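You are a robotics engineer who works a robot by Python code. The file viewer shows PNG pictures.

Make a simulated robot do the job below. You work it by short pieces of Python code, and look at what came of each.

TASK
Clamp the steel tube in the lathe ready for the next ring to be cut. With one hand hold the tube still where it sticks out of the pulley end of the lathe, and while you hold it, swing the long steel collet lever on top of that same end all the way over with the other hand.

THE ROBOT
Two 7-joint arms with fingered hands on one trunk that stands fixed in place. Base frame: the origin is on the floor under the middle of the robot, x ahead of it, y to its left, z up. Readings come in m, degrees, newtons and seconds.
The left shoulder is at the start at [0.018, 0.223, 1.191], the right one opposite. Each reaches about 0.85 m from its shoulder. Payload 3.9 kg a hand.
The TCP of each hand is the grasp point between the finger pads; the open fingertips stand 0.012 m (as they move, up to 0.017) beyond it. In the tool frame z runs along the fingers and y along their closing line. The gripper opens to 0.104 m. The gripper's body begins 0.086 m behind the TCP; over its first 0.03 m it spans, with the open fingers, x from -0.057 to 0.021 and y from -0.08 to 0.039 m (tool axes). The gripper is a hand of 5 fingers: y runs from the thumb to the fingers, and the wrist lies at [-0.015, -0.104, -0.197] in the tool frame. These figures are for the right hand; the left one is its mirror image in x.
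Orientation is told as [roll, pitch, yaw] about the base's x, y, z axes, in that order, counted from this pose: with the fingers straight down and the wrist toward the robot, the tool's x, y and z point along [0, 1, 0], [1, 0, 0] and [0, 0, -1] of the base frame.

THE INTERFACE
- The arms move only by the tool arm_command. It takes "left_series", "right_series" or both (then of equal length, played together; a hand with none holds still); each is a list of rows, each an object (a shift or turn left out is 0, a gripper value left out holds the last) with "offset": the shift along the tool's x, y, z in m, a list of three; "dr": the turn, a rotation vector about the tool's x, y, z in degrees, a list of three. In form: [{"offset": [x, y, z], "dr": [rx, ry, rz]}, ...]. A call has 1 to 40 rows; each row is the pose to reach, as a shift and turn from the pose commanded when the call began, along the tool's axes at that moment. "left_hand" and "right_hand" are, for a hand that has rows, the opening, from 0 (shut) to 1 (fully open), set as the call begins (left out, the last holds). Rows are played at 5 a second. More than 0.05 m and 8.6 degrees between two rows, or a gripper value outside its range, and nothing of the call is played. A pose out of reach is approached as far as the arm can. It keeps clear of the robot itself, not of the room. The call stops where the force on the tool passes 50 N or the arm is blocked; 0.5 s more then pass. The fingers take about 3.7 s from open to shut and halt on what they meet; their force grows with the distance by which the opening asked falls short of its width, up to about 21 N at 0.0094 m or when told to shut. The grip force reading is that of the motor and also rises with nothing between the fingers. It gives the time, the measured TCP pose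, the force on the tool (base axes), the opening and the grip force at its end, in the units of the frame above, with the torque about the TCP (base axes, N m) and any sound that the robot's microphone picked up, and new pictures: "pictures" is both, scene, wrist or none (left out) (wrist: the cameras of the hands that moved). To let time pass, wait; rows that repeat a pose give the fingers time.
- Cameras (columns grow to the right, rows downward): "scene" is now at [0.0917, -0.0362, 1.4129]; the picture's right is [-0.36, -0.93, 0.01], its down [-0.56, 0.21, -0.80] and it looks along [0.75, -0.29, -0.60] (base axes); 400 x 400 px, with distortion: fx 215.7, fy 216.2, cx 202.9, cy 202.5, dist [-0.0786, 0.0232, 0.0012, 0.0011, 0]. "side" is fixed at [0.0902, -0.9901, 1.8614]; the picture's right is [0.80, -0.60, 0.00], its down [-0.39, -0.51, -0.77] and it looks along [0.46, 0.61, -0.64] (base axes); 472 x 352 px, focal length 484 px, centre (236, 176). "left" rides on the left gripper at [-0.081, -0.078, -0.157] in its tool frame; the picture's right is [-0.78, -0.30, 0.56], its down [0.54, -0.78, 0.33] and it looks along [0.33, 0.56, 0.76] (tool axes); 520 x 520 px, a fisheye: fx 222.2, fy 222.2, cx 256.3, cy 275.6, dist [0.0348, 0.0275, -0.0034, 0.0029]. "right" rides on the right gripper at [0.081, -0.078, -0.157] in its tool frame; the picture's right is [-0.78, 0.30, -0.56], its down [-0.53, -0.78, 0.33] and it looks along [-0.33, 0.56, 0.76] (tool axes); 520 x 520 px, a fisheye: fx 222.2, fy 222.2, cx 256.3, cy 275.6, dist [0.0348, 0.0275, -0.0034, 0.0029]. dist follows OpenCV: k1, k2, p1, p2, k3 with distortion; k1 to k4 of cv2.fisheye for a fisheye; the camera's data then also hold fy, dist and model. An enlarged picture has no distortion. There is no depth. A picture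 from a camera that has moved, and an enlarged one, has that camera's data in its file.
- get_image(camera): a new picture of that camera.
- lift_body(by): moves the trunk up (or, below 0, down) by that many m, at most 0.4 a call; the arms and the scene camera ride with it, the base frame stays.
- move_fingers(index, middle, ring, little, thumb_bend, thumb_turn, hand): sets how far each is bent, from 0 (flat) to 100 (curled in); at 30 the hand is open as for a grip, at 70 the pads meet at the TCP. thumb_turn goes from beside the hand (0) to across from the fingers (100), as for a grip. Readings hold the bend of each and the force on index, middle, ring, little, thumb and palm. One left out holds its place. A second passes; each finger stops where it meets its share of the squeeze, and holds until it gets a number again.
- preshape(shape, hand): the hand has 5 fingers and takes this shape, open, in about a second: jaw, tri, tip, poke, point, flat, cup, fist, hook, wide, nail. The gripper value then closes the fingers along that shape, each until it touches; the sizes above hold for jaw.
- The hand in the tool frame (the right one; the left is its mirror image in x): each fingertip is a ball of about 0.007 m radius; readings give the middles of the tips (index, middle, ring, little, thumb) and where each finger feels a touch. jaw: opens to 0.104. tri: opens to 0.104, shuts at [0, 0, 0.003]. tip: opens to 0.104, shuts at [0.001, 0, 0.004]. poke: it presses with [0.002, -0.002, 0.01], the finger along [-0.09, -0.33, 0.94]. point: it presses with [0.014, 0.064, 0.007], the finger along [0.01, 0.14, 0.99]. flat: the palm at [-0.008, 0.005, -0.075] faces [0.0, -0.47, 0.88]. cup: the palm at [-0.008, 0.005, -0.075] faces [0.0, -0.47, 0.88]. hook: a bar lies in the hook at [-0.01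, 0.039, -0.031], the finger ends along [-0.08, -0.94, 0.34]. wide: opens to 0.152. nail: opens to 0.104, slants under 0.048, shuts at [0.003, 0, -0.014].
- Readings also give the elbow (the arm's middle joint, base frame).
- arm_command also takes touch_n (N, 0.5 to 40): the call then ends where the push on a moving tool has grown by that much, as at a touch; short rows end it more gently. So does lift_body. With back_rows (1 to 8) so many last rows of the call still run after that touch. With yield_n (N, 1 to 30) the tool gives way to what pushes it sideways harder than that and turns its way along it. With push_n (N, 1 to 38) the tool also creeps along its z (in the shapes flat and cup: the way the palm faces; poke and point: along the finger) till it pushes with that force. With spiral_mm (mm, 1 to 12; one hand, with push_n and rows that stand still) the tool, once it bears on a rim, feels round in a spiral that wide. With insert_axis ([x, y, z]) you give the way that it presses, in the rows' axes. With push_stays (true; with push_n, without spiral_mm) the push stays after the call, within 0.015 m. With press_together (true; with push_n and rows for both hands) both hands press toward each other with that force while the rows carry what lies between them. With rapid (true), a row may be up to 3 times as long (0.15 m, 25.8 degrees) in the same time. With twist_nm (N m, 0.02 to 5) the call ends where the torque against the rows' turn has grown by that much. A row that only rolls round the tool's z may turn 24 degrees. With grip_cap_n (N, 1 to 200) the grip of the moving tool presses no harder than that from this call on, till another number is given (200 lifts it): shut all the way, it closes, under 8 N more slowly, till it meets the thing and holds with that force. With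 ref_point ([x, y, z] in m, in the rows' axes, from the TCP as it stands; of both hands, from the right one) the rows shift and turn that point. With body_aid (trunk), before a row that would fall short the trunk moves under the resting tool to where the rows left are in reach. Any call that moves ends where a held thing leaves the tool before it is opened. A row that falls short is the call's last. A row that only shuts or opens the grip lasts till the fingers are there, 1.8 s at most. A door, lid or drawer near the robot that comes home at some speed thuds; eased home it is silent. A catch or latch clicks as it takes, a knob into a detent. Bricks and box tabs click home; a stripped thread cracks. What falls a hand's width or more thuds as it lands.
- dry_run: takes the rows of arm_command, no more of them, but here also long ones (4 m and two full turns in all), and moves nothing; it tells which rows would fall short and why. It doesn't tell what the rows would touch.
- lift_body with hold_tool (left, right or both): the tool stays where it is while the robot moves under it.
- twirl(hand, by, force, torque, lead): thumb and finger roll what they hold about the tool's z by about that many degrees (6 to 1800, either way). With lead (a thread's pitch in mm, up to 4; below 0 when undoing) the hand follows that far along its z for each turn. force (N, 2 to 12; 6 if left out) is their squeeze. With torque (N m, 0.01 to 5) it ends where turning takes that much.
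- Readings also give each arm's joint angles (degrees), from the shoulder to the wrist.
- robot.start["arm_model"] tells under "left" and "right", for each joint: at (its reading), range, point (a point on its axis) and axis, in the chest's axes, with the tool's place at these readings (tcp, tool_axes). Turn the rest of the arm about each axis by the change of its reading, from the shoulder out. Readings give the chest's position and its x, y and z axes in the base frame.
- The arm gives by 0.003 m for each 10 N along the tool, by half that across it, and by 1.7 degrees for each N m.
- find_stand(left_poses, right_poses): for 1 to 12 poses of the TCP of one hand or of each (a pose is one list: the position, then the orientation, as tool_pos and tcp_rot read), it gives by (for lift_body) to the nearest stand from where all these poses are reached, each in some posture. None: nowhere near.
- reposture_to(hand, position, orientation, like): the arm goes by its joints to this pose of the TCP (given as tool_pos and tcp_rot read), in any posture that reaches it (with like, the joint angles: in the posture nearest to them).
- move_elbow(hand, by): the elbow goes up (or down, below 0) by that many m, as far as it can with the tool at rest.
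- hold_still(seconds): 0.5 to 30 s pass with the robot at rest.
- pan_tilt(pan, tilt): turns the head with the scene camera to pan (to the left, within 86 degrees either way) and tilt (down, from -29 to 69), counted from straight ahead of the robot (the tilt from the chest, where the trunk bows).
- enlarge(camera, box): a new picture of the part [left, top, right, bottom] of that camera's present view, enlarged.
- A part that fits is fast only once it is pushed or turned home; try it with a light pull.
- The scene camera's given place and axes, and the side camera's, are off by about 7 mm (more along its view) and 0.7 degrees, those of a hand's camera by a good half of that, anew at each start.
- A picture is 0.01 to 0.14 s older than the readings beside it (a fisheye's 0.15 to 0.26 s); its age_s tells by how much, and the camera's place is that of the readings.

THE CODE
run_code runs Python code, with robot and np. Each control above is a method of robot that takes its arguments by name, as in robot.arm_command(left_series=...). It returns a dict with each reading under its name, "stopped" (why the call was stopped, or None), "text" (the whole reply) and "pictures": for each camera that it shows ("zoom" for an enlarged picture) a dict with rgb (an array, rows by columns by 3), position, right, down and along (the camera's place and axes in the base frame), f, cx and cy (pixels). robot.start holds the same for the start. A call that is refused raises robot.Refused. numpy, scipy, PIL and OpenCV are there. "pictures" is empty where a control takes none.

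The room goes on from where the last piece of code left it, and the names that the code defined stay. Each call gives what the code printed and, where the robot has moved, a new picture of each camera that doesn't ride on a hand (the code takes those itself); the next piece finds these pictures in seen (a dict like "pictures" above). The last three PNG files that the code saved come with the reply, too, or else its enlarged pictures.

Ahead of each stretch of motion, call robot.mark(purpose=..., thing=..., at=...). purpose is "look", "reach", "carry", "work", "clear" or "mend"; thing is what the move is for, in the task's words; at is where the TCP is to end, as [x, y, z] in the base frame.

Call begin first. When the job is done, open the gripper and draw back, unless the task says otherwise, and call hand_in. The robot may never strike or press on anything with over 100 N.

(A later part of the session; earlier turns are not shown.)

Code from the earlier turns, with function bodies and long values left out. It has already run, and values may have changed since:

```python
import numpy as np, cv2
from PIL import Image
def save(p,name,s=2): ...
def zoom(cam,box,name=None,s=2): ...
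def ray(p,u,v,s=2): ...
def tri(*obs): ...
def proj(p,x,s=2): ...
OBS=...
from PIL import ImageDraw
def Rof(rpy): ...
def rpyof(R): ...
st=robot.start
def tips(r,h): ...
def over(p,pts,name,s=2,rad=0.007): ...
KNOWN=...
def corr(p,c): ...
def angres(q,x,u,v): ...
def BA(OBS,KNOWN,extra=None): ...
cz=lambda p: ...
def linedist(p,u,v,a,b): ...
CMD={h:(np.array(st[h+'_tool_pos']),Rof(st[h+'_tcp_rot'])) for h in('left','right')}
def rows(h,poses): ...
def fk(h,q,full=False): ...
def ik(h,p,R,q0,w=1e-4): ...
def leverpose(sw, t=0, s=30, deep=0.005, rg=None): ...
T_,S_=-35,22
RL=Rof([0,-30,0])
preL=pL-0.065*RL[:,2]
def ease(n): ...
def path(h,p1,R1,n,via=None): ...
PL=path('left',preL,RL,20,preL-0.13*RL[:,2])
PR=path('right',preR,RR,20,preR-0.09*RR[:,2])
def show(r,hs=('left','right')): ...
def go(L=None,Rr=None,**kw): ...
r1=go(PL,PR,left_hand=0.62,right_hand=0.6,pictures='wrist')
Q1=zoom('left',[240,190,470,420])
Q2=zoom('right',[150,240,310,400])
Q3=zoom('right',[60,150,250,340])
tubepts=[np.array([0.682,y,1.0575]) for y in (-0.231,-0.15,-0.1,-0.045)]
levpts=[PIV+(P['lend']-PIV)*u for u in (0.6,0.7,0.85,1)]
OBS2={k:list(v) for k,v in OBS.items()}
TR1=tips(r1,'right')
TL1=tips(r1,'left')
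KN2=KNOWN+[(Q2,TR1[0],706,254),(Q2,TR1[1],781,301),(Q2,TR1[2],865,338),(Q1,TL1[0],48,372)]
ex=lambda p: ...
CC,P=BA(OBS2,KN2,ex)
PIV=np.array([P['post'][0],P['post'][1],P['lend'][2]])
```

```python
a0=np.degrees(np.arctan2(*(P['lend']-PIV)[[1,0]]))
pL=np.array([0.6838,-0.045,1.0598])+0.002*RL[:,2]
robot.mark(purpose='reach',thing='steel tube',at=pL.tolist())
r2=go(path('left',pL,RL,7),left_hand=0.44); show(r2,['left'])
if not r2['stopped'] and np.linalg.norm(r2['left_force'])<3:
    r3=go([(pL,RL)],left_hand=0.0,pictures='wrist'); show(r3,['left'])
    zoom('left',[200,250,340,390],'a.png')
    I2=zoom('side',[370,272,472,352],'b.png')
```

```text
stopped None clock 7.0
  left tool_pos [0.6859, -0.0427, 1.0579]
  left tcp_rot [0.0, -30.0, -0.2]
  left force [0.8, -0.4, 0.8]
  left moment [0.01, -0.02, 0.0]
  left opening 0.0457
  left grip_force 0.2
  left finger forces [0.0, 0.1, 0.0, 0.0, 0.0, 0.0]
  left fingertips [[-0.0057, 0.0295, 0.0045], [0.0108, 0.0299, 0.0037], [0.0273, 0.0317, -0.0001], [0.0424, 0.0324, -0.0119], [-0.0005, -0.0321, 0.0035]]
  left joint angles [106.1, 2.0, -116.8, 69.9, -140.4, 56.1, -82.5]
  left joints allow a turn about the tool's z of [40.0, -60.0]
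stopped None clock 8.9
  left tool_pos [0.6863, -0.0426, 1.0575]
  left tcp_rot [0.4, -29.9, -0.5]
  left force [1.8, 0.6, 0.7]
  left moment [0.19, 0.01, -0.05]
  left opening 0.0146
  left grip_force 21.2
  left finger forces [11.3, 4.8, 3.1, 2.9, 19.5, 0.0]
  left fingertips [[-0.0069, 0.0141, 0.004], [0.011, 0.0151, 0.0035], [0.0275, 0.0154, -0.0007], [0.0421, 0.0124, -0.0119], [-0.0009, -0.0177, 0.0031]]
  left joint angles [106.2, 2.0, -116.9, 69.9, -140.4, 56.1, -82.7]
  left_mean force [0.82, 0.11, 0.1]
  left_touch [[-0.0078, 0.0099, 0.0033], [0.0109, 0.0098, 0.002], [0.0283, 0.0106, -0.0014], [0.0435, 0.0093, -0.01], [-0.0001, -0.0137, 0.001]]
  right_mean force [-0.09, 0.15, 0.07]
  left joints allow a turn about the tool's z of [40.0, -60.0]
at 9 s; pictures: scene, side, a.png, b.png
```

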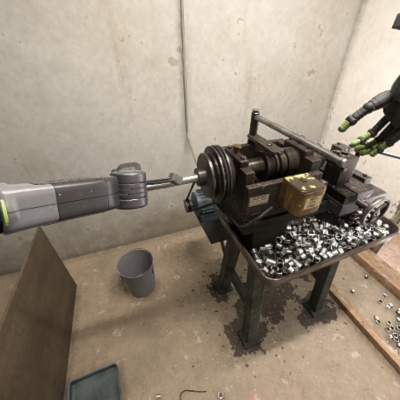

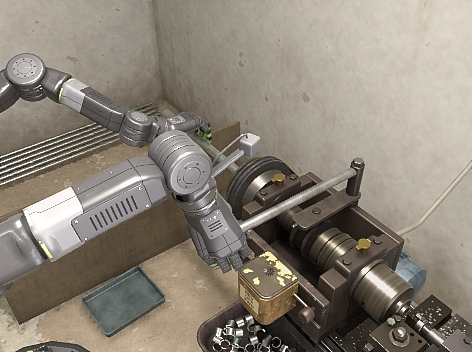

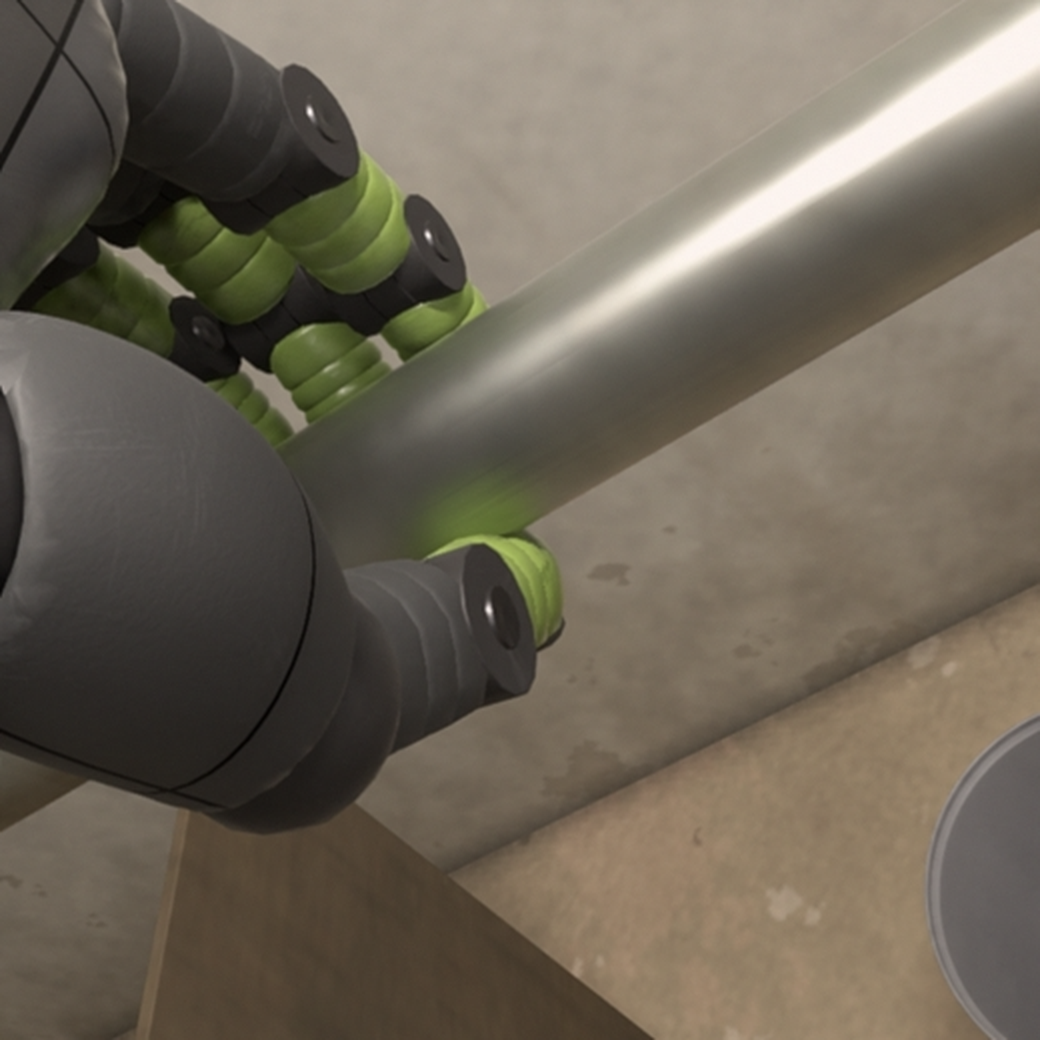

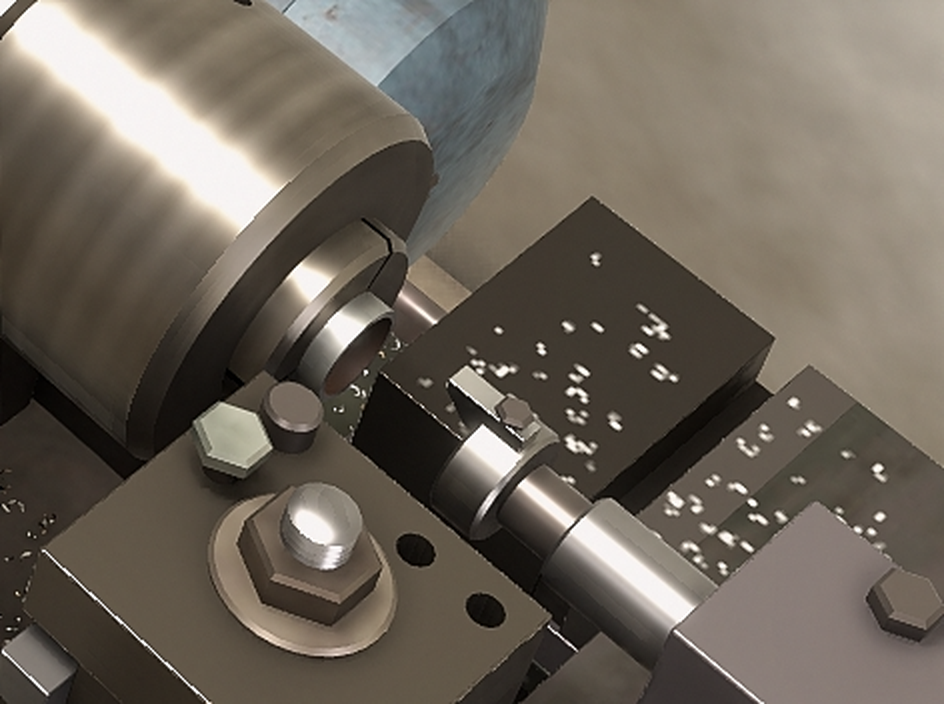

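```python
RG=0.33; DP=0.0015
pR,RR=leverpose(0,T_,S_,DP)
rr=r3; CMD['right']=(np.array(rr['right_tool_pos']),Rof(rr['right_tcp_rot']))
robot.mark(purpose='reach',thing='collet lever',at=pR.tolist())
r4=go(None,path('right',pR,RR,7),right_hand=0.42); show(r4,['right'])
if not r4['stopped'] and np.linalg.norm(r4['right_force'])<3:
    r5=go(None,[(pR,RR)],right_hand=0.0,pictures='wrist'); show(r5)
    zoom('right',[170,250,310,390],'a.png')
print(pR,rpyof(RR))
```

```text
stopped None clock 10.6
  right tool_pos [0.4618, -0.4801, 1.2018]
  right tcp_rot [22.1, 34.9, -91.5]
  right force [0.8, -0.1, 0.7]
  right moment [0.04, -0.03, -0.02]
  right opening 0.044
  right grip_force 0.1
  right finger forces [0.1, 0.0, 0.0, 0.0, 0.0, 0.0]
  right fingertips [[0.0058, 0.0286, 0.0044], [-0.0109, 0.0283, 0.0037], [-0.0269, 0.0301, 0.0], [-0.0428, 0.0308, -0.0115], [0.0, -0.0301, 0.0028]]
  right joint angles [-7.2, 128.3, 8.1, 84.5, -57.1, 73.6, -74.2]
  left_touch [[-0.0075, 0.0099, 0.0029], [0.0107, 0.0098, 0.0018], [0.0265, 0.011, -0.0015], [0.0434, 0.008, -0.0101], [0.0009, -0.0135, 0.0008]]
  right joints allow a turn about the tool's z of [70.0, -90.0]
stopped None clock 13.0
  left tool_pos [0.6863, -0.0426, 1.0576]
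  left tcp_rot [0.4, -29.9, -0.5]
  left force [1.5, 0.6, -0.2]
  left moment [0.16, 0.0, -0.17]
  left opening 0.0144
  left grip_force 20.6
  left finger forces [11.2, 4.7, 2.8, 3.4, 19.8, 0.0]
  left fingertips [[-0.0069, 0.0141, 0.004], [0.011, 0.0151, 0.0035], [0.0264, 0.016, -0.0004], [0.0421, 0.0124, -0.0119], [-0.0009, -0.0177, 0.0031]]
  left joint angles [106.2, 2.0, -116.9, 69.9, -140.4, 56.2, -82.7]
  right tool_pos [0.4619, -0.4794, 1.2006]
  right tcp_rot [22.1, 35.0, -91.4]
  right force [-1.2, 1.8, -1.2]
  right moment [0.04, -0.05, 0.03]
  right opening 0.0143
  right grip_force 20.4
  right finger forces [11.1, 5.0, 2.8, 1.3, 19.1, 0.0]
  right fingertips [[0.0057, 0.0164, 0.0038], [-0.0102, 0.0145, 0.0039], [-0.0265, 0.0096, -0.0007], [-0.0409, 0.015, -0.0131], [-0.0009, -0.0124, 0.0027]]
  right joint angles [-7.0, 128.1, 8.0, 84.9, -57.2, 73.4, -74.0]
  left_mean force [1.99, 1.4, 0.27]
  left_touch [[-0.0077, 0.0101, 0.0031], [0.0105, 0.0096, 0.0024], [0.0271, 0.0105, -0.0013], [0.043, 0.0074, -0.01], [-0.0005, -0.0135, 0.0008]]
  right_mean force [0.05, -0.2, -0.17]
  right_touch [[0.0068, 0.0122, 0.0023], [-0.0091, 0.0097, 0.0014], [-0.0239, 0.0059, -0.005], [-0.0452, 0.0118, -0.0162], [0.0, -0.0067, 0.0011]]
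  right joints allow a turn about the tool's z of [70.0, -90.0]
[ 0.4621 -0.4803  1.2009] [ 22.      35.     -91.5728]
at 13 s; pictures: scene, side, a.png
```

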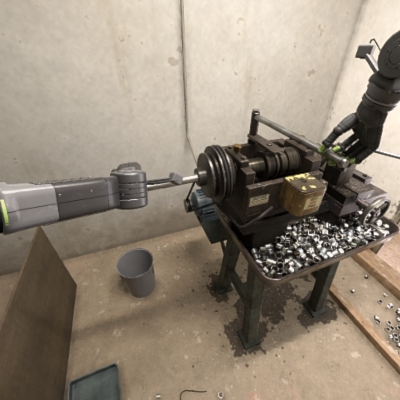

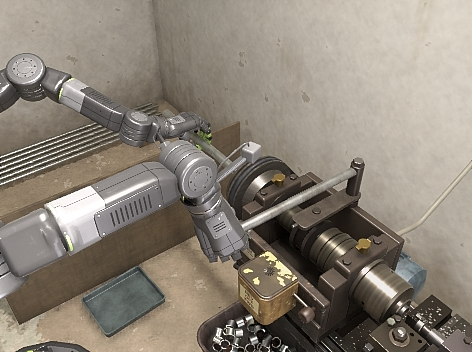

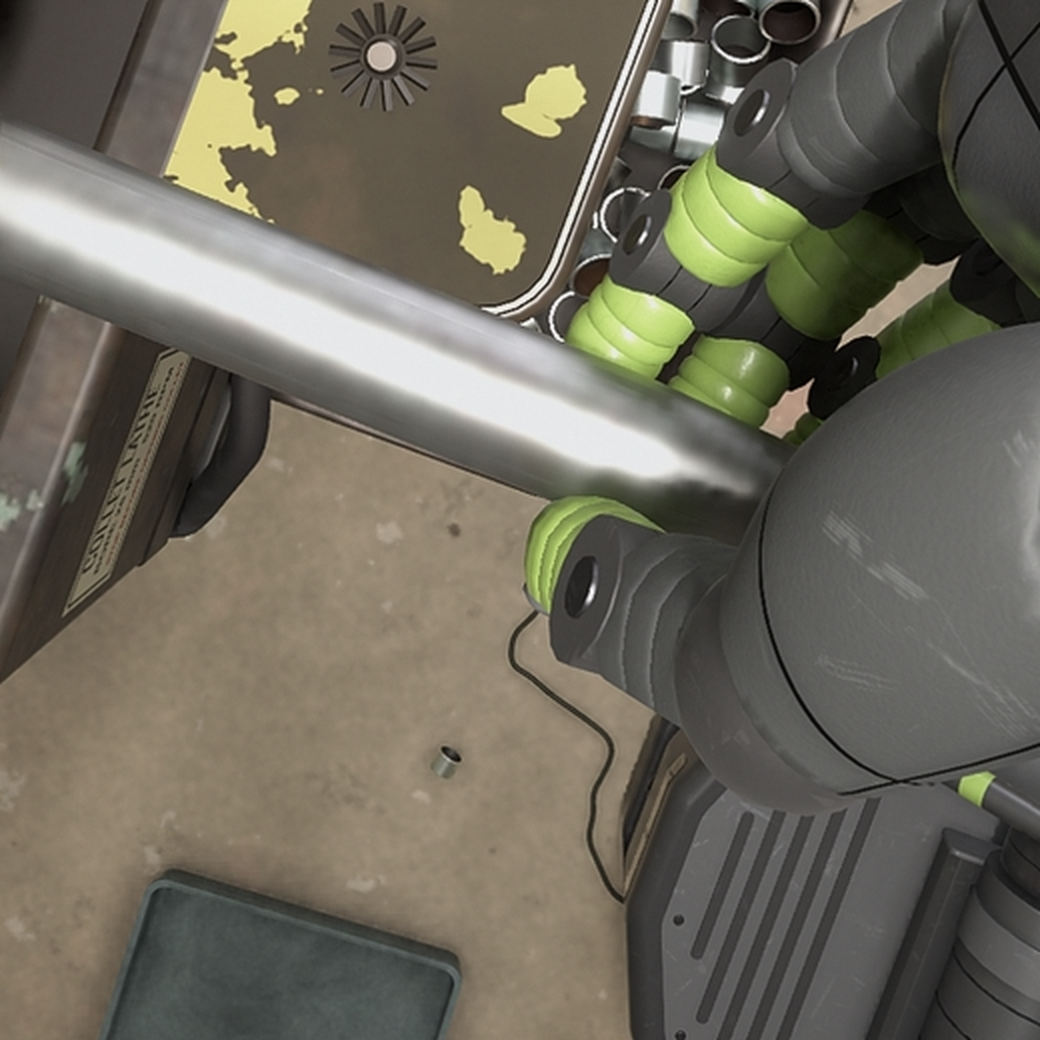

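```python
def sweep_of(p): return a0-np.degrees(np.arctan2(p[1]-PIV[1],p[0]-PIV[0]))%360
arc=[leverpose(w,T_,S_,DP) for w in np.arange(1,39)]
t=robot.dry_run(right_series=rows('right',arc))['text']; print(t)
if t.startswith('every row'):
    robot.mark(purpose='work',thing='collet lever',at=arc[-1][0].tolist())
    r6=go(None,arc,touch_n=15,pictures='wrist'); print(r6['text'])
    print('sweep',sweep_of(r6['right_tool_pos']))
    save(r6['pictures']['right'],'a.png'); zoom('scene',[200,95,350,245],'b.png'); zoom('side',[370,272,472,352],'c.png')
```

```text
every row is in reach
right fingertips at the last pose, as now bent (base frame): [[0.535, -0.293, 1.191], [0.526, -0.279, 1.187], [0.516, -0.265, 1.188], [0.497, -0.259, 1.19], [0.545, -0.271, 1.207]]
clock: 19.9
left_tool_pos: [0.6884, -0.0422, 1.0583]
left_tcp_rot: [1.0, -29.9, -1.1]
left_force: [1.1, -1.4, 0.8]
left_moment: [0.2, 0.01, -0.19]
left_opening: 0.014
left_grip_force: 20.6
left_shape: jaw
left_bend: [65.0, 65.0, 65.0, 69.0, 62.0, 100.0]
left_finger forces: [11.1, 4.3, 3.0, 3.2, 19.5, 0.1]
left_fingertips: [[-0.0054, 0.0138, 0.0057], [0.0101, 0.0142, 0.0035], [0.0278, 0.0152, 0.0011], [0.0421, 0.0124, -0.0119], [-0.0009, -0.0177, 0.0031]]
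left_touch: [[-0.0062, 0.0088, 0.0021], [0.0109, 0.0105, 0.0019], [0.0269, 0.0101, -0.0009], [0.0423, 0.0075, -0.0101], [-0.0012, -0.014, 0.0019]]
left_joint angles: [106.6, 2.0, -117.0, 70.0, -140.1, 56.0, -83.5]
left_elbow: [0.3361, 0.2188, 1.2659]
right_tool_pos: [0.4999, -0.3395, 1.1977]
right_tcp_rot: [21.7, 35.2, -118.0]
right_force: [1.0, 4.0, -8.0]
right_moment: [0.11, -0.15, 0.04]
right_opening: 0.012
right_grip_force: 20.5
right_shape: jaw
right_bend: [63.0, 70.0, 71.0, 65.0, 67.0, 100.0]
right_finger forces: [14.4, 4.0, 0.3, 4.4, 12.6, 0.0]
right_fingertips: [[0.0085, 0.016, 0.0039], [-0.0113, 0.0086, 0.0027], [-0.0262, 0.0059, -0.0005], [-0.0431, 0.0161, -0.0134], [-0.0001, -0.0061, 0.0001]]
right_touch: [[0.0077, 0.0127, 0.0008], [-0.0091, 0.0102, -0.0036], [-0.0257, 0.0101, -0.012], [-0.0438, 0.0167, -0.0209], [0.0011, -0.003, -0.0024]]
right_joint angles: [-23.5, 136.1, 35.2, 95.2, -66.1, 81.2, -18.9]
right_elbow: [0.1374, -0.4428, 1.4042]
right joints allow a turn about the tool's z of: [360.0, -140.0]
trunk travel left (down, up): [-0.306, 0.085]
chest position: [-0.0183, -0.0023, 1.191]
chest axes: [[0.9995, 0.0008, -0.0309], [-0.0007, 1.0, 0.0025], [0.0309, -0.0025, 0.9995]]
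head pan, tilt: [-21.1, 35.1]
stopped in row 28 (right hand): the force on the tool changed by as much as was asked; the commanded pose now lies on the row's line, as far along as the tool got
sweep 25.729244363780253
at 20 s; pictures: scene, side, a.png, b.png, c.png
```

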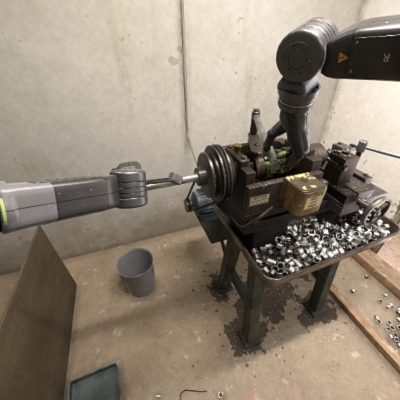

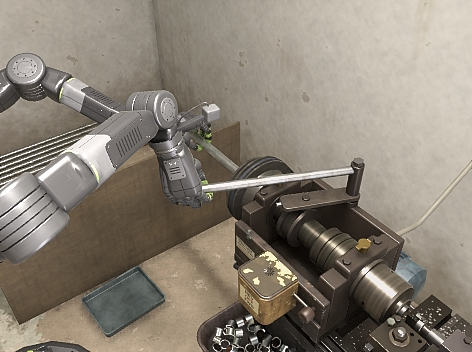

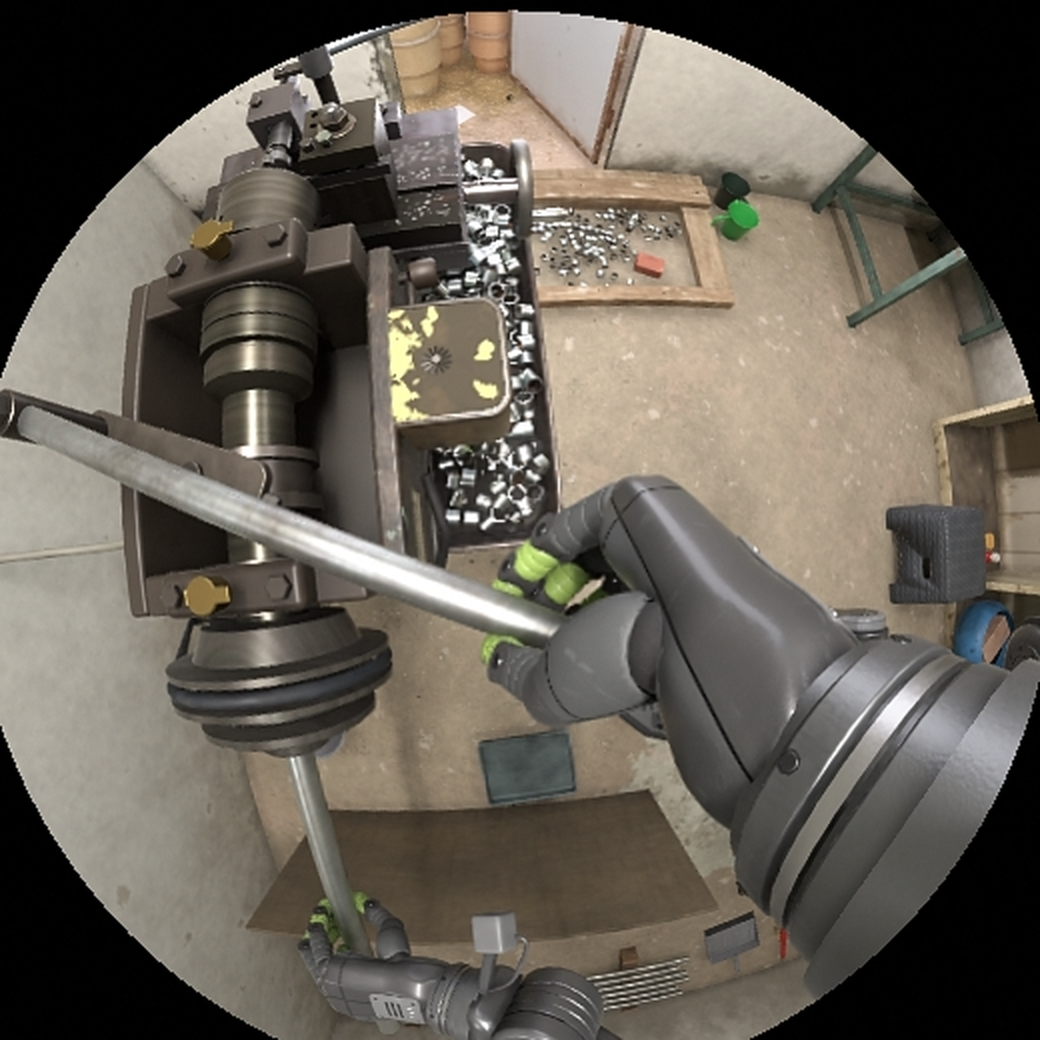

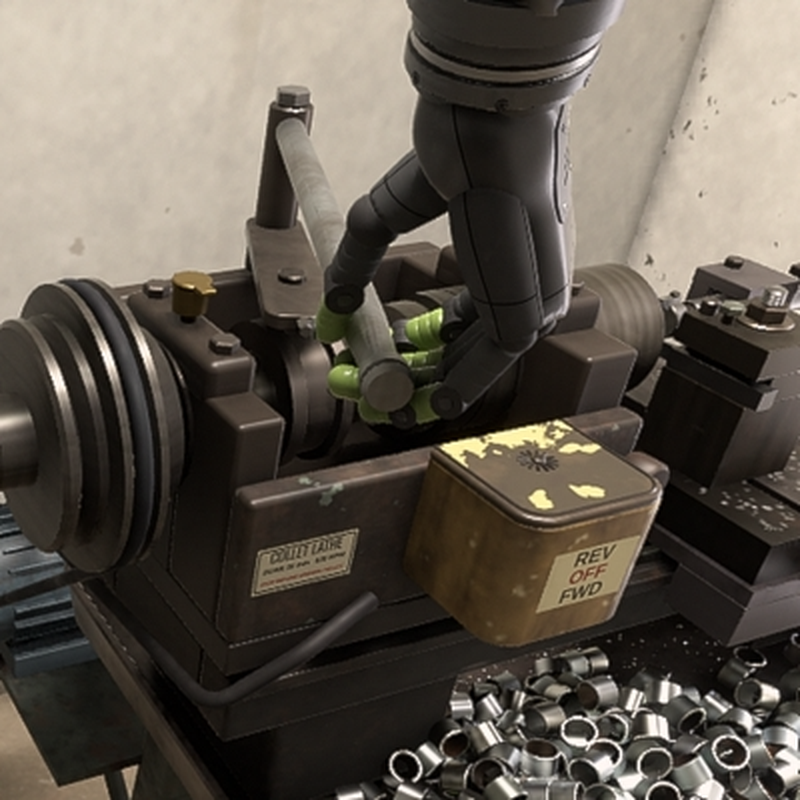

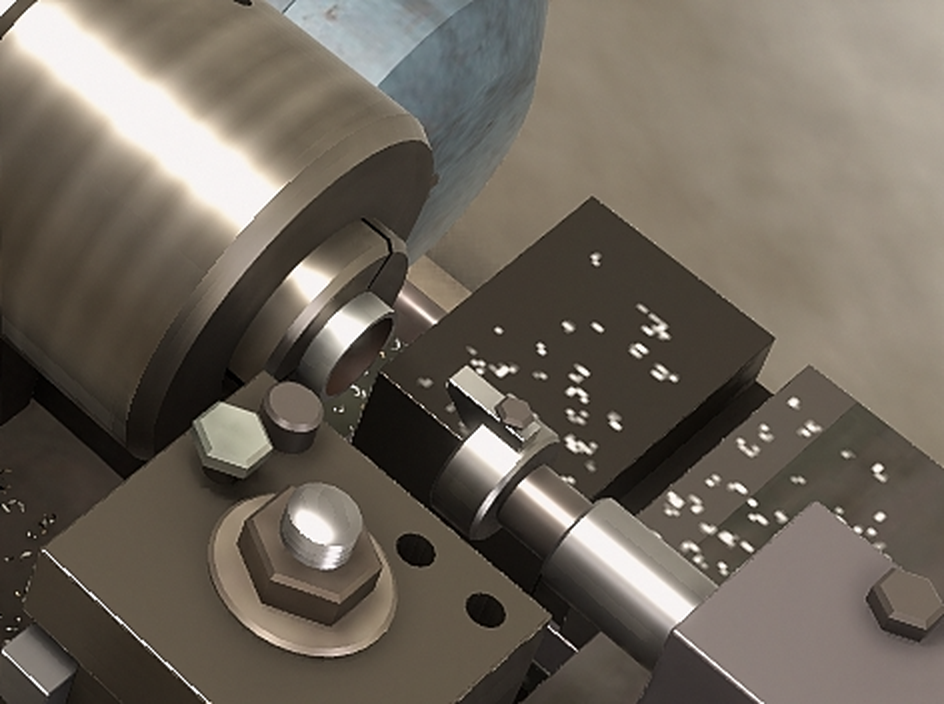

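```python
def lever_overlay(name,ws,cam='side',box=[195,140,375,275]):
    p=zoom(cam,box); p['cam']=cam; q=cz(p)
    im=Image.fromarray(p['rgb']); im=im.resize((im.width*2,im.height*2),Image.LANCZOS); d=ImageDraw.Draw(im)
    for w in ws:
        a=np.radians(a0-w); e=np.array([np.cos(a),np.sin(a),0])
        u=proj(q,PIV+0.2*e); v=proj(q,PIV+0.29*e); d.line([*u,*v],fill=(255,0,0)); d.text(tuple(v-[18,5]),str(w),fill=(255,0,0))
    im.save(name); return p
S1=lever_overlay('a.png',[22,25,28])
S2=zoom('scene',[235,115,305,185],'b.png'); S2['cam']='scene'
S3=zoom('right',[50,140,230,320],'c.png'); S3['cam']='right'
for w in (24,25,26,27):
    a=np.radians(a0-w); print(w,proj(cz(S2),PIV+0.3935*np.array([np.cos(a),np.sin(a),0])))
```

```text
24 [455.8416 591.8419]
25 [418.0864 590.1412]
26 [380.3413 588.1501]
27 [342.642  585.8718]
at 20 s; pictures: a.png, b.png, c.png
```

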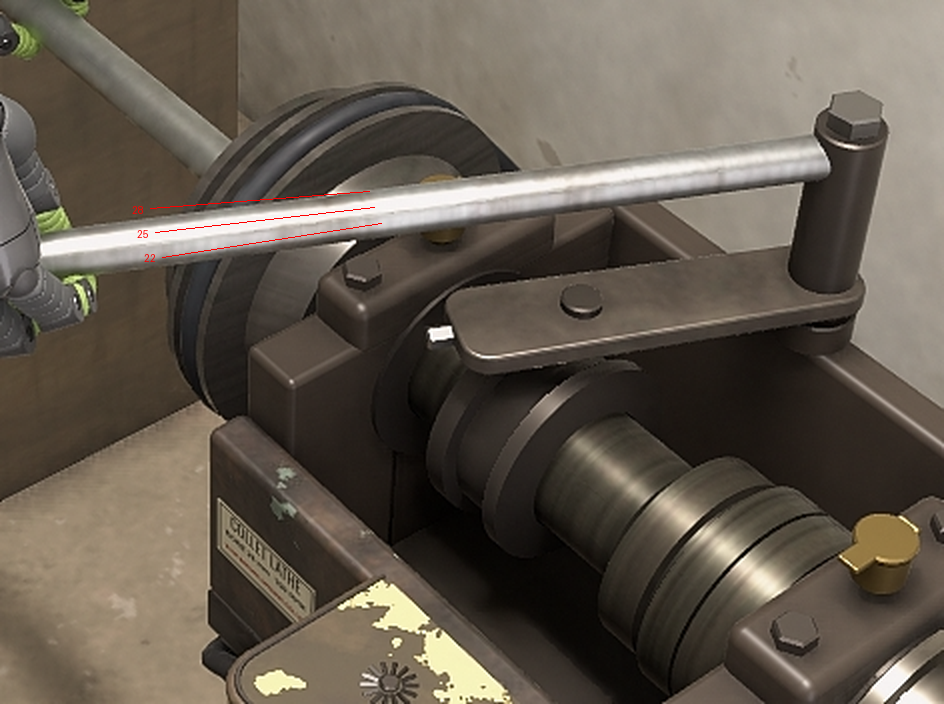

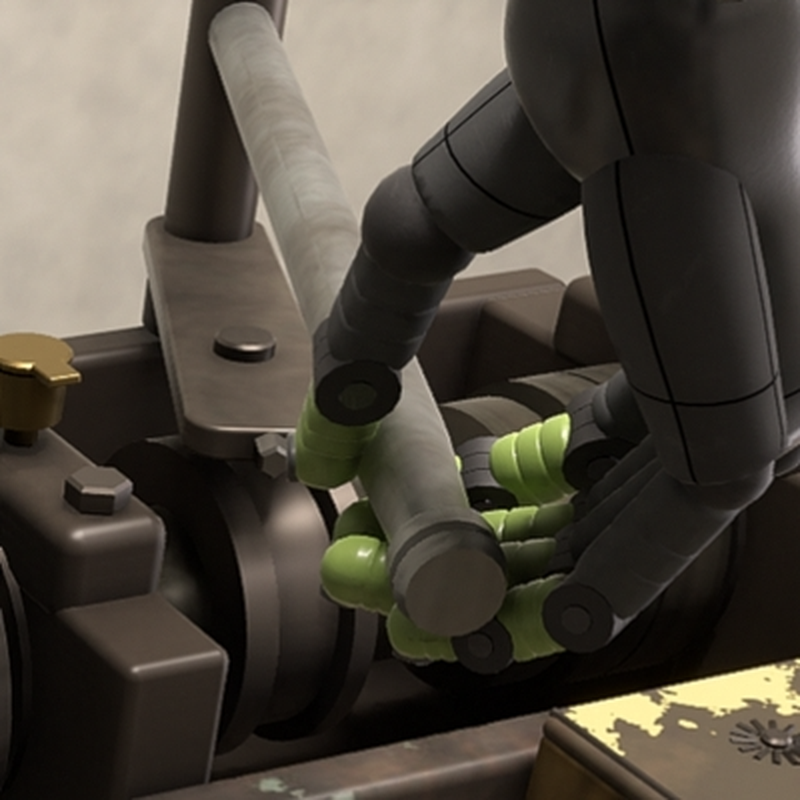

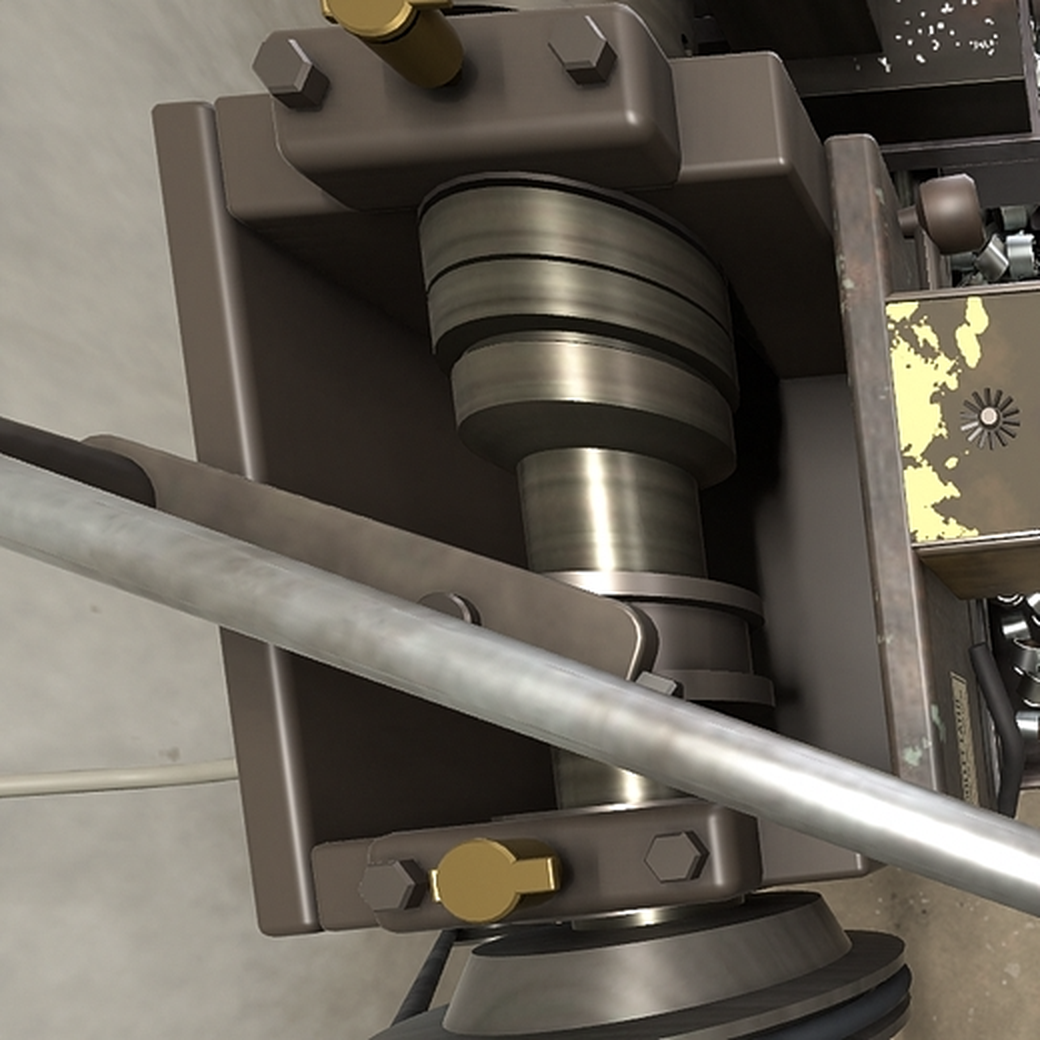

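```python
CMD['right']=leverpose(26,T_,S_,DP)
arc=[leverpose(w,T_,S_,DP) for w in np.arange(26.75,42.1,0.75)]
t=robot.dry_run(right_series=rows('right',arc))['text']; print(t)
if t.startswith('every row'):
    robot.mark(purpose='work',thing='collet lever',at=arc[-1][0].tolist())
    r7=go(None,arc,touch_n=30,pictures='wrist'); print(r7['text'])
    print('sweep',sweep_of(r7['right_tool_pos']))
    S1=lever_overlay('a.png',[25,28,31,34,37]); S2=zoom('scene',[205,105,305,205],'b.png'); zoom('side',[370,272,472,352],'c.png')
```

```text
every row is in reach
right fingertips at the last pose, as now bent (base frame): [[0.548, -0.283, 1.192], [0.541, -0.264, 1.192], [0.533, -0.25, 1.191], [0.511, -0.244, 1.189], [0.555, -0.264, 1.204]]
clock: 21.9
left_tool_pos: [0.6883, -0.0422, 1.0582]
left_tcp_rot: [1.5, -29.8, -1.5]
left_force: [1.0, -2.3, 0.6]
left_moment: [0.15, 0.01, -0.13]
left_opening: 0.0134
left_grip_force: 21.0
left_shape: jaw
left_bend: [65.0, 65.0, 64.0, 69.0, 62.0, 100.0]
left_finger forces: [11.5, 3.7, 2.7, 3.1, 19.5, 0.1]
left_fingertips: [[-0.0054, 0.0138, 0.0057], [0.0109, 0.0145, 0.0044], [0.0273, 0.0151, 0.0005], [0.0421, 0.0124, -0.0119], [-0.0009, -0.0177, 0.0031]]
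left_touch: [[-0.0062, 0.0099, 0.0018], [0.0099, 0.0099, 0.0023], [0.0271, 0.0108, -0.0008], [0.0419, 0.0081, -0.01], [-0.0019, -0.0125, 0.0005]]
left_joint angles: [106.4, 2.2, -117.1, 69.8, -140.0, 55.6, -83.8]
left_elbow: [0.3343, 0.2166, 1.268]
right_tool_pos: [0.504, -0.3299, 1.1942]
right_tcp_rot: [22.2, 35.4, -121.8]
right_force: [-5.0, -6.5, -3.1]
right_moment: [0.12, -0.13, 0.13]
right_opening: 0.0099
right_grip_force: 21.6
right_shape: jaw
right_bend: [62.0, 71.0, 70.0, 58.0, 74.0, 100.0]
right_finger forces: [14.8, 0.7, 2.1, 1.7, 8.9, 0.0]
right_fingertips: [[0.006, 0.0171, 0.0042], [-0.0103, 0.0074, 0.0018], [-0.0274, 0.0077, -0.0008], [-0.0433, 0.0253, -0.0118], [0.0009, 0.0048, -0.0028]]
right_touch: [[0.0068, 0.0221, -0.0113], [-0.0095, 0.0205, -0.0169], [-0.0288, 0.0229, -0.0273], [-0.0474, 0.0262, -0.0373], [0.0016, 0.0063, -0.0075]]
right_joint angles: [-28.8, 135.8, 42.3, 94.6, -69.5, 84.7, -11.5]
right_elbow: [0.1581, -0.44, 1.3945]
right joints allow a turn about the tool's z of: [360.0, -250.0]
trunk travel left (down, up): [-0.306, 0.085]
chest position: [-0.0209, -0.0044, 1.1922]
chest axes: [[0.9996, 0.0008, -0.0289], [-0.0007, 1.0, 0.0045], [0.0289, -0.0045, 0.9996]]
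head pan, tilt: [-21.1, 35.1]
stopped in row 8 (right hand): the force on the tool changed by as much as was asked; the commanded pose now lies on the row's line, as far along as the tool got
sweep 27.539255269099357
at 22 s; pictures: scene, side, a.png, b.png, c.png
```

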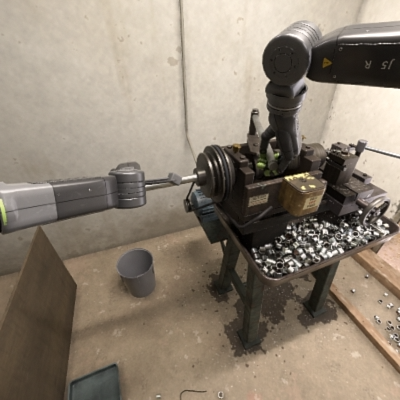

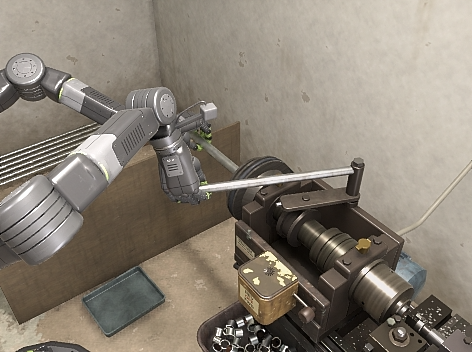

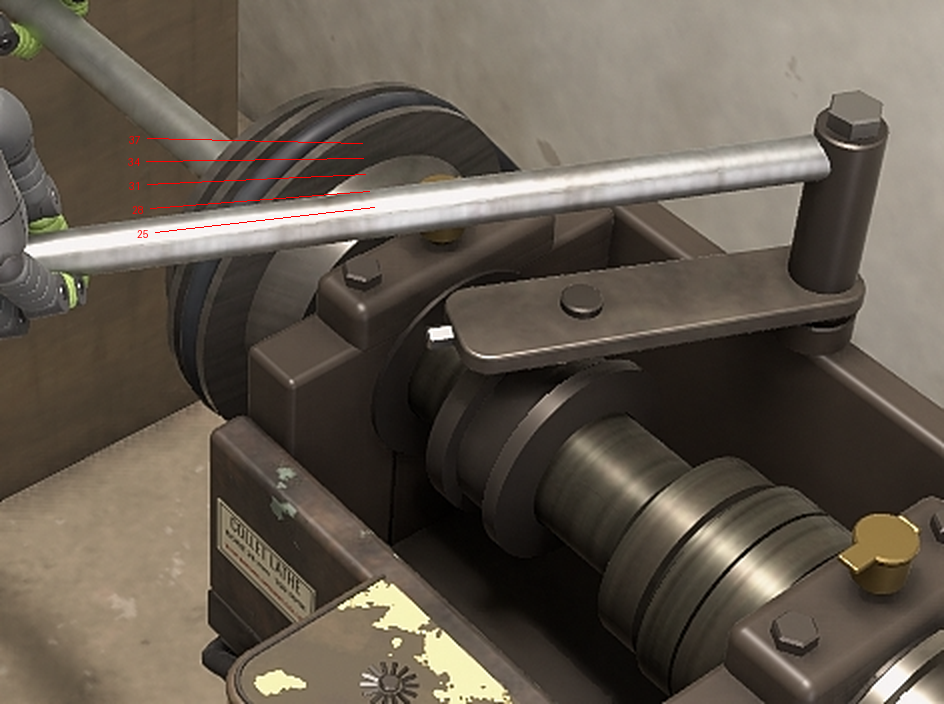

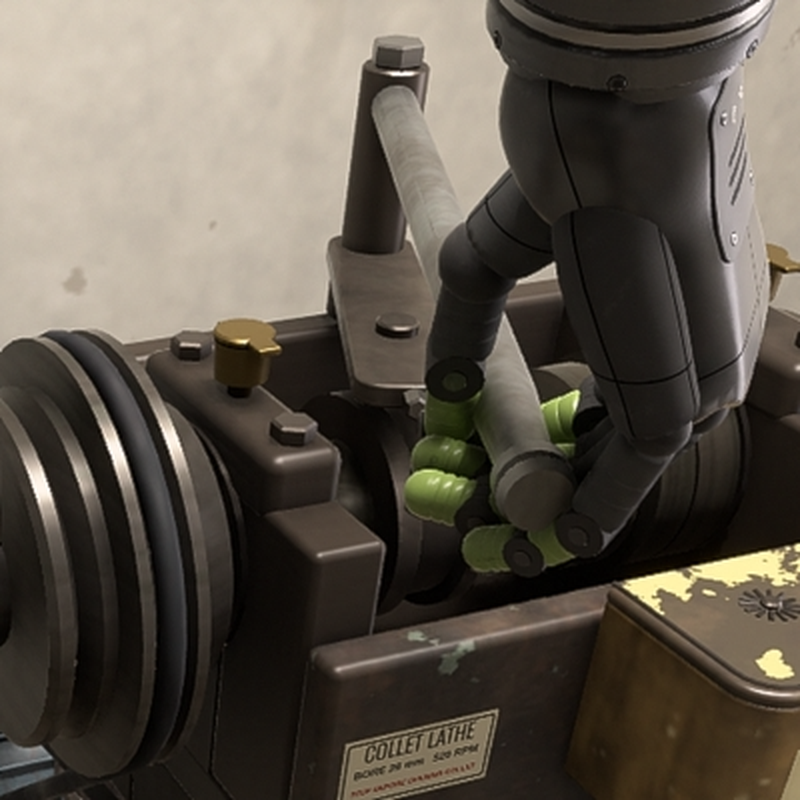

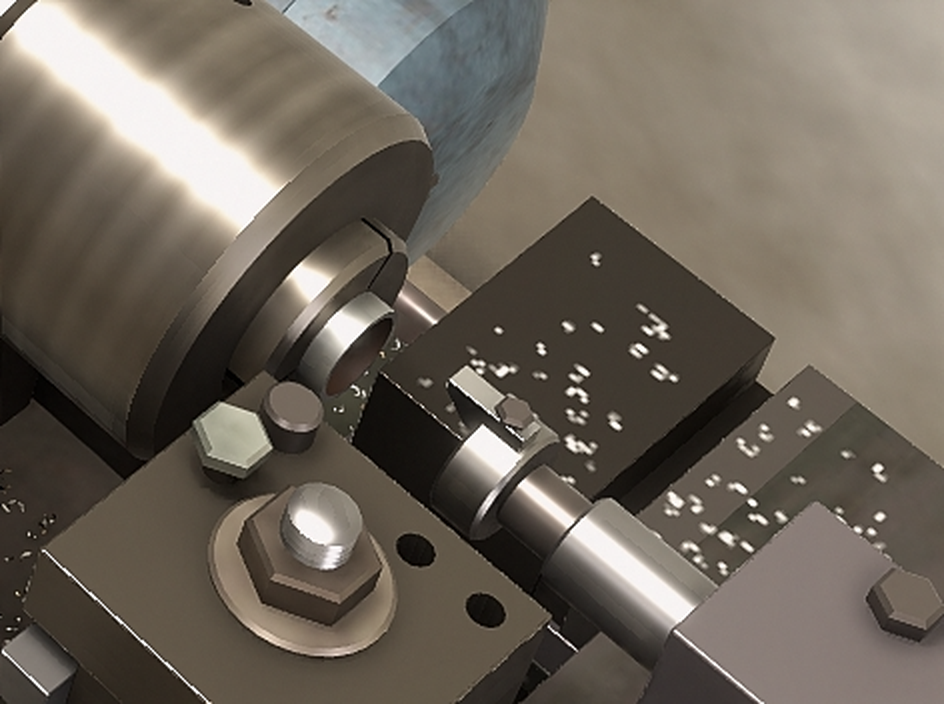

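```python
I3=zoom('side',[395,297,425,320])
pLc,RLc=CMD['left']
robot.mark(purpose='work',thing='steel tube',at=(np.array(r7['left_tool_pos'])+[0,0.0025,0]).tolist())
r8=go([(pLc+[0,d,0],RLc) for d in (0.0008,0.0017,0.0025)],None,touch_n=10); show(r8)
I4=zoom('side',[395,297,425,320])
Image.fromarray(np.hstack([I3['rgb'],I4['rgb']])).save('a.png')
Image.fromarray(np.clip(np.abs(I3['rgb'].astype(int)-I4['rgb'])*4,0,255).astype(np.uint8)).save('b.png')
```

```text
stopped None clock 22.9
  left tool_pos [0.6881, -0.042, 1.0582]
  left tcp_rot [1.5, -29.9, -1.6]
  left force [0.9, -5.8, 1.2]
  left moment [0.19, 0.05, -0.11]
  left opening 0.0134
  left grip_force 20.8
  left finger forces [12.0, 4.0, 2.9, 3.4, 19.0, 0.0]
  left fingertips [[-0.0054, 0.0138, 0.0057], [0.0109, 0.0145, 0.0044], [0.0273, 0.0151, 0.0005], [0.0421, 0.0124, -0.0119], [-0.0009, -0.0177, 0.0031]]
  left joint angles [106.5, 2.4, -117.2, 70.1, -140.2, 55.6, -83.7]
  right tool_pos [0.5039, -0.3304, 1.1938]
  right tcp_rot [22.2, 35.3, -122.0]
  right force [-5.3, -3.1, -2.2]
  right moment [0.15, -0.13, 0.02]
  right opening 0.0094
  right grip_force 20.5
  right finger forces [14.3, 0.6, 1.3, 1.6, 10.0, 0.0]
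  right fingertips [[0.0058, 0.0153, 0.0036], [-0.0103, 0.0074, 0.0018], [-0.0267, 0.007, -0.0004], [-0.0425, 0.0238, -0.0121], [0.0007, 0.0045, -0.0035]]
  right joint angles [-28.8, 135.9, 42.2, 94.6, -69.5, 84.7, -11.4]
  left_touch [[-0.006, 0.0103, 0.0022], [0.0109, 0.0099, 0.0018], [0.0266, 0.0098, -0.0015], [0.0421, 0.008, -0.0097], [-0.0015, -0.0129, 0.0012]]
  right_touch [[0.0066, 0.0213, -0.0125], [-0.0092, 0.0211, -0.0174], [-0.0287, 0.0219, -0.0276], [-0.0467, 0.0255, -0.0367], [0.0017, 0.0054, -0.0075]]
  left joints allow a turn about the tool's z of [40.0, -60.0]
at 23 s; pictures: scene, side, a.png, b.png
```

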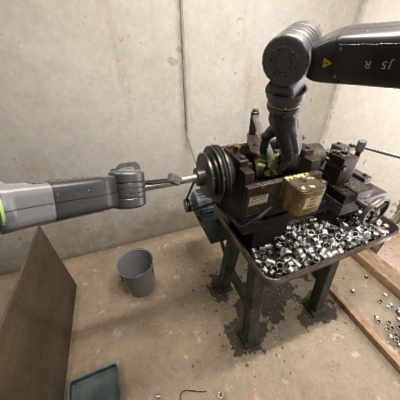

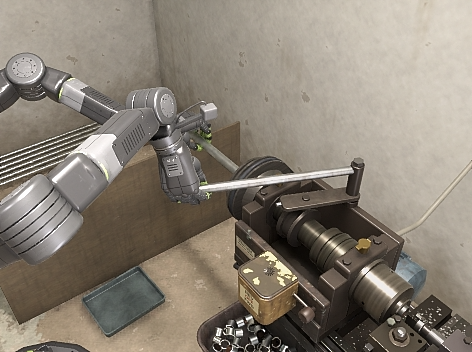

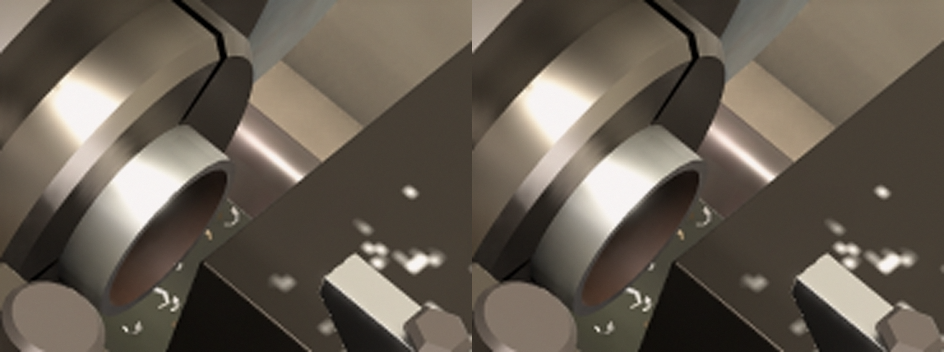

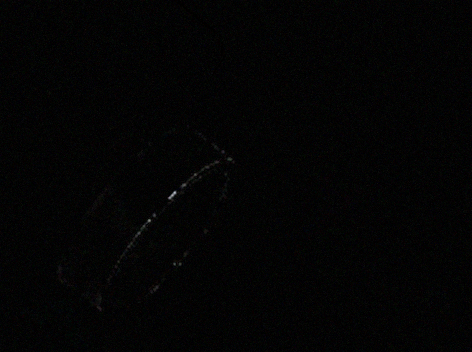

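```python
CMD['right']=(np.array(r8['right_tool_pos']),Rof(r8['right_tcp_rot']))
pc,Rc=CMD['right']; outR=pc-0.13*Rc[:,2]+0.008*Rc[:,1]
robot.mark(purpose='clear',thing='collet lever',at=outR.tolist())
r9=go(None,[CMD['right']],right_hand=0.65); show(r9)
S1=lever_overlay('a.png',[22,25,28]); S2=zoom('scene',[205,105,305,205],'b.png')
```

```text
stopped None clock 25.9
  left tool_pos [0.688, -0.0419, 1.0583]
  left tcp_rot [1.4, -29.9, -1.7]
  left force [1.3, -7.3, 0.2]
  left moment [0.17, 0.04, -0.11]
  left opening 0.0134
  left grip_force 20.8
  left finger forces [12.3, 4.2, 3.0, 3.4, 19.0, 0.1]
  left fingertips [[-0.0054, 0.0138, 0.0057], [0.0109, 0.0145, 0.0044], [0.0273, 0.0151, 0.0005], [0.0421, 0.0124, -0.0119], [-0.0009, -0.0177, 0.0031]]
  left joint angles [106.5, 2.3, -117.1, 70.1, -140.2, 55.6, -83.7]
  right tool_pos [0.5041, -0.3295, 1.1939]
  right tcp_rot [22.1, 35.0, -121.9]
  right force [-0.7, -0.3, -0.5]
  right moment [-0.02, -0.01, 0.06]
  right opening 0.0662
  right grip_force 0.1
  right finger forces [0.0, 0.0, 0.1, 1.2, 0.0, 0.1]
  right fingertips [[0.0066, 0.0407, 0.004], [-0.0108, 0.0411, 0.0042], [-0.0272, 0.0405, -0.0006], [-0.0435, 0.0473, -0.0148], [0.0002, -0.0423, 0.0034]]
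  right joint angles [-28.9, 136.1, 42.1, 94.5, -69.4, 84.9, -11.7]
  left_mean force [2.62, -7.34, 0.64]
  left_touch [[-0.0061, 0.0098, 0.0035], [0.0102, 0.0097, 0.0025], [0.0269, 0.0106, -0.001], [0.0412, 0.0082, -0.0105], [-0.0016, -0.0131, 0.0016]]
  right_mean force [-1.1, -0.74, -1.67]
  right_touch [None, None, None, [-0.0451, 0.0268, -0.0435], None]
  right joints allow a turn about the tool's z of [360.0, -250.0]
at 26 s; pictures: scene, side, a.png, b.png
```

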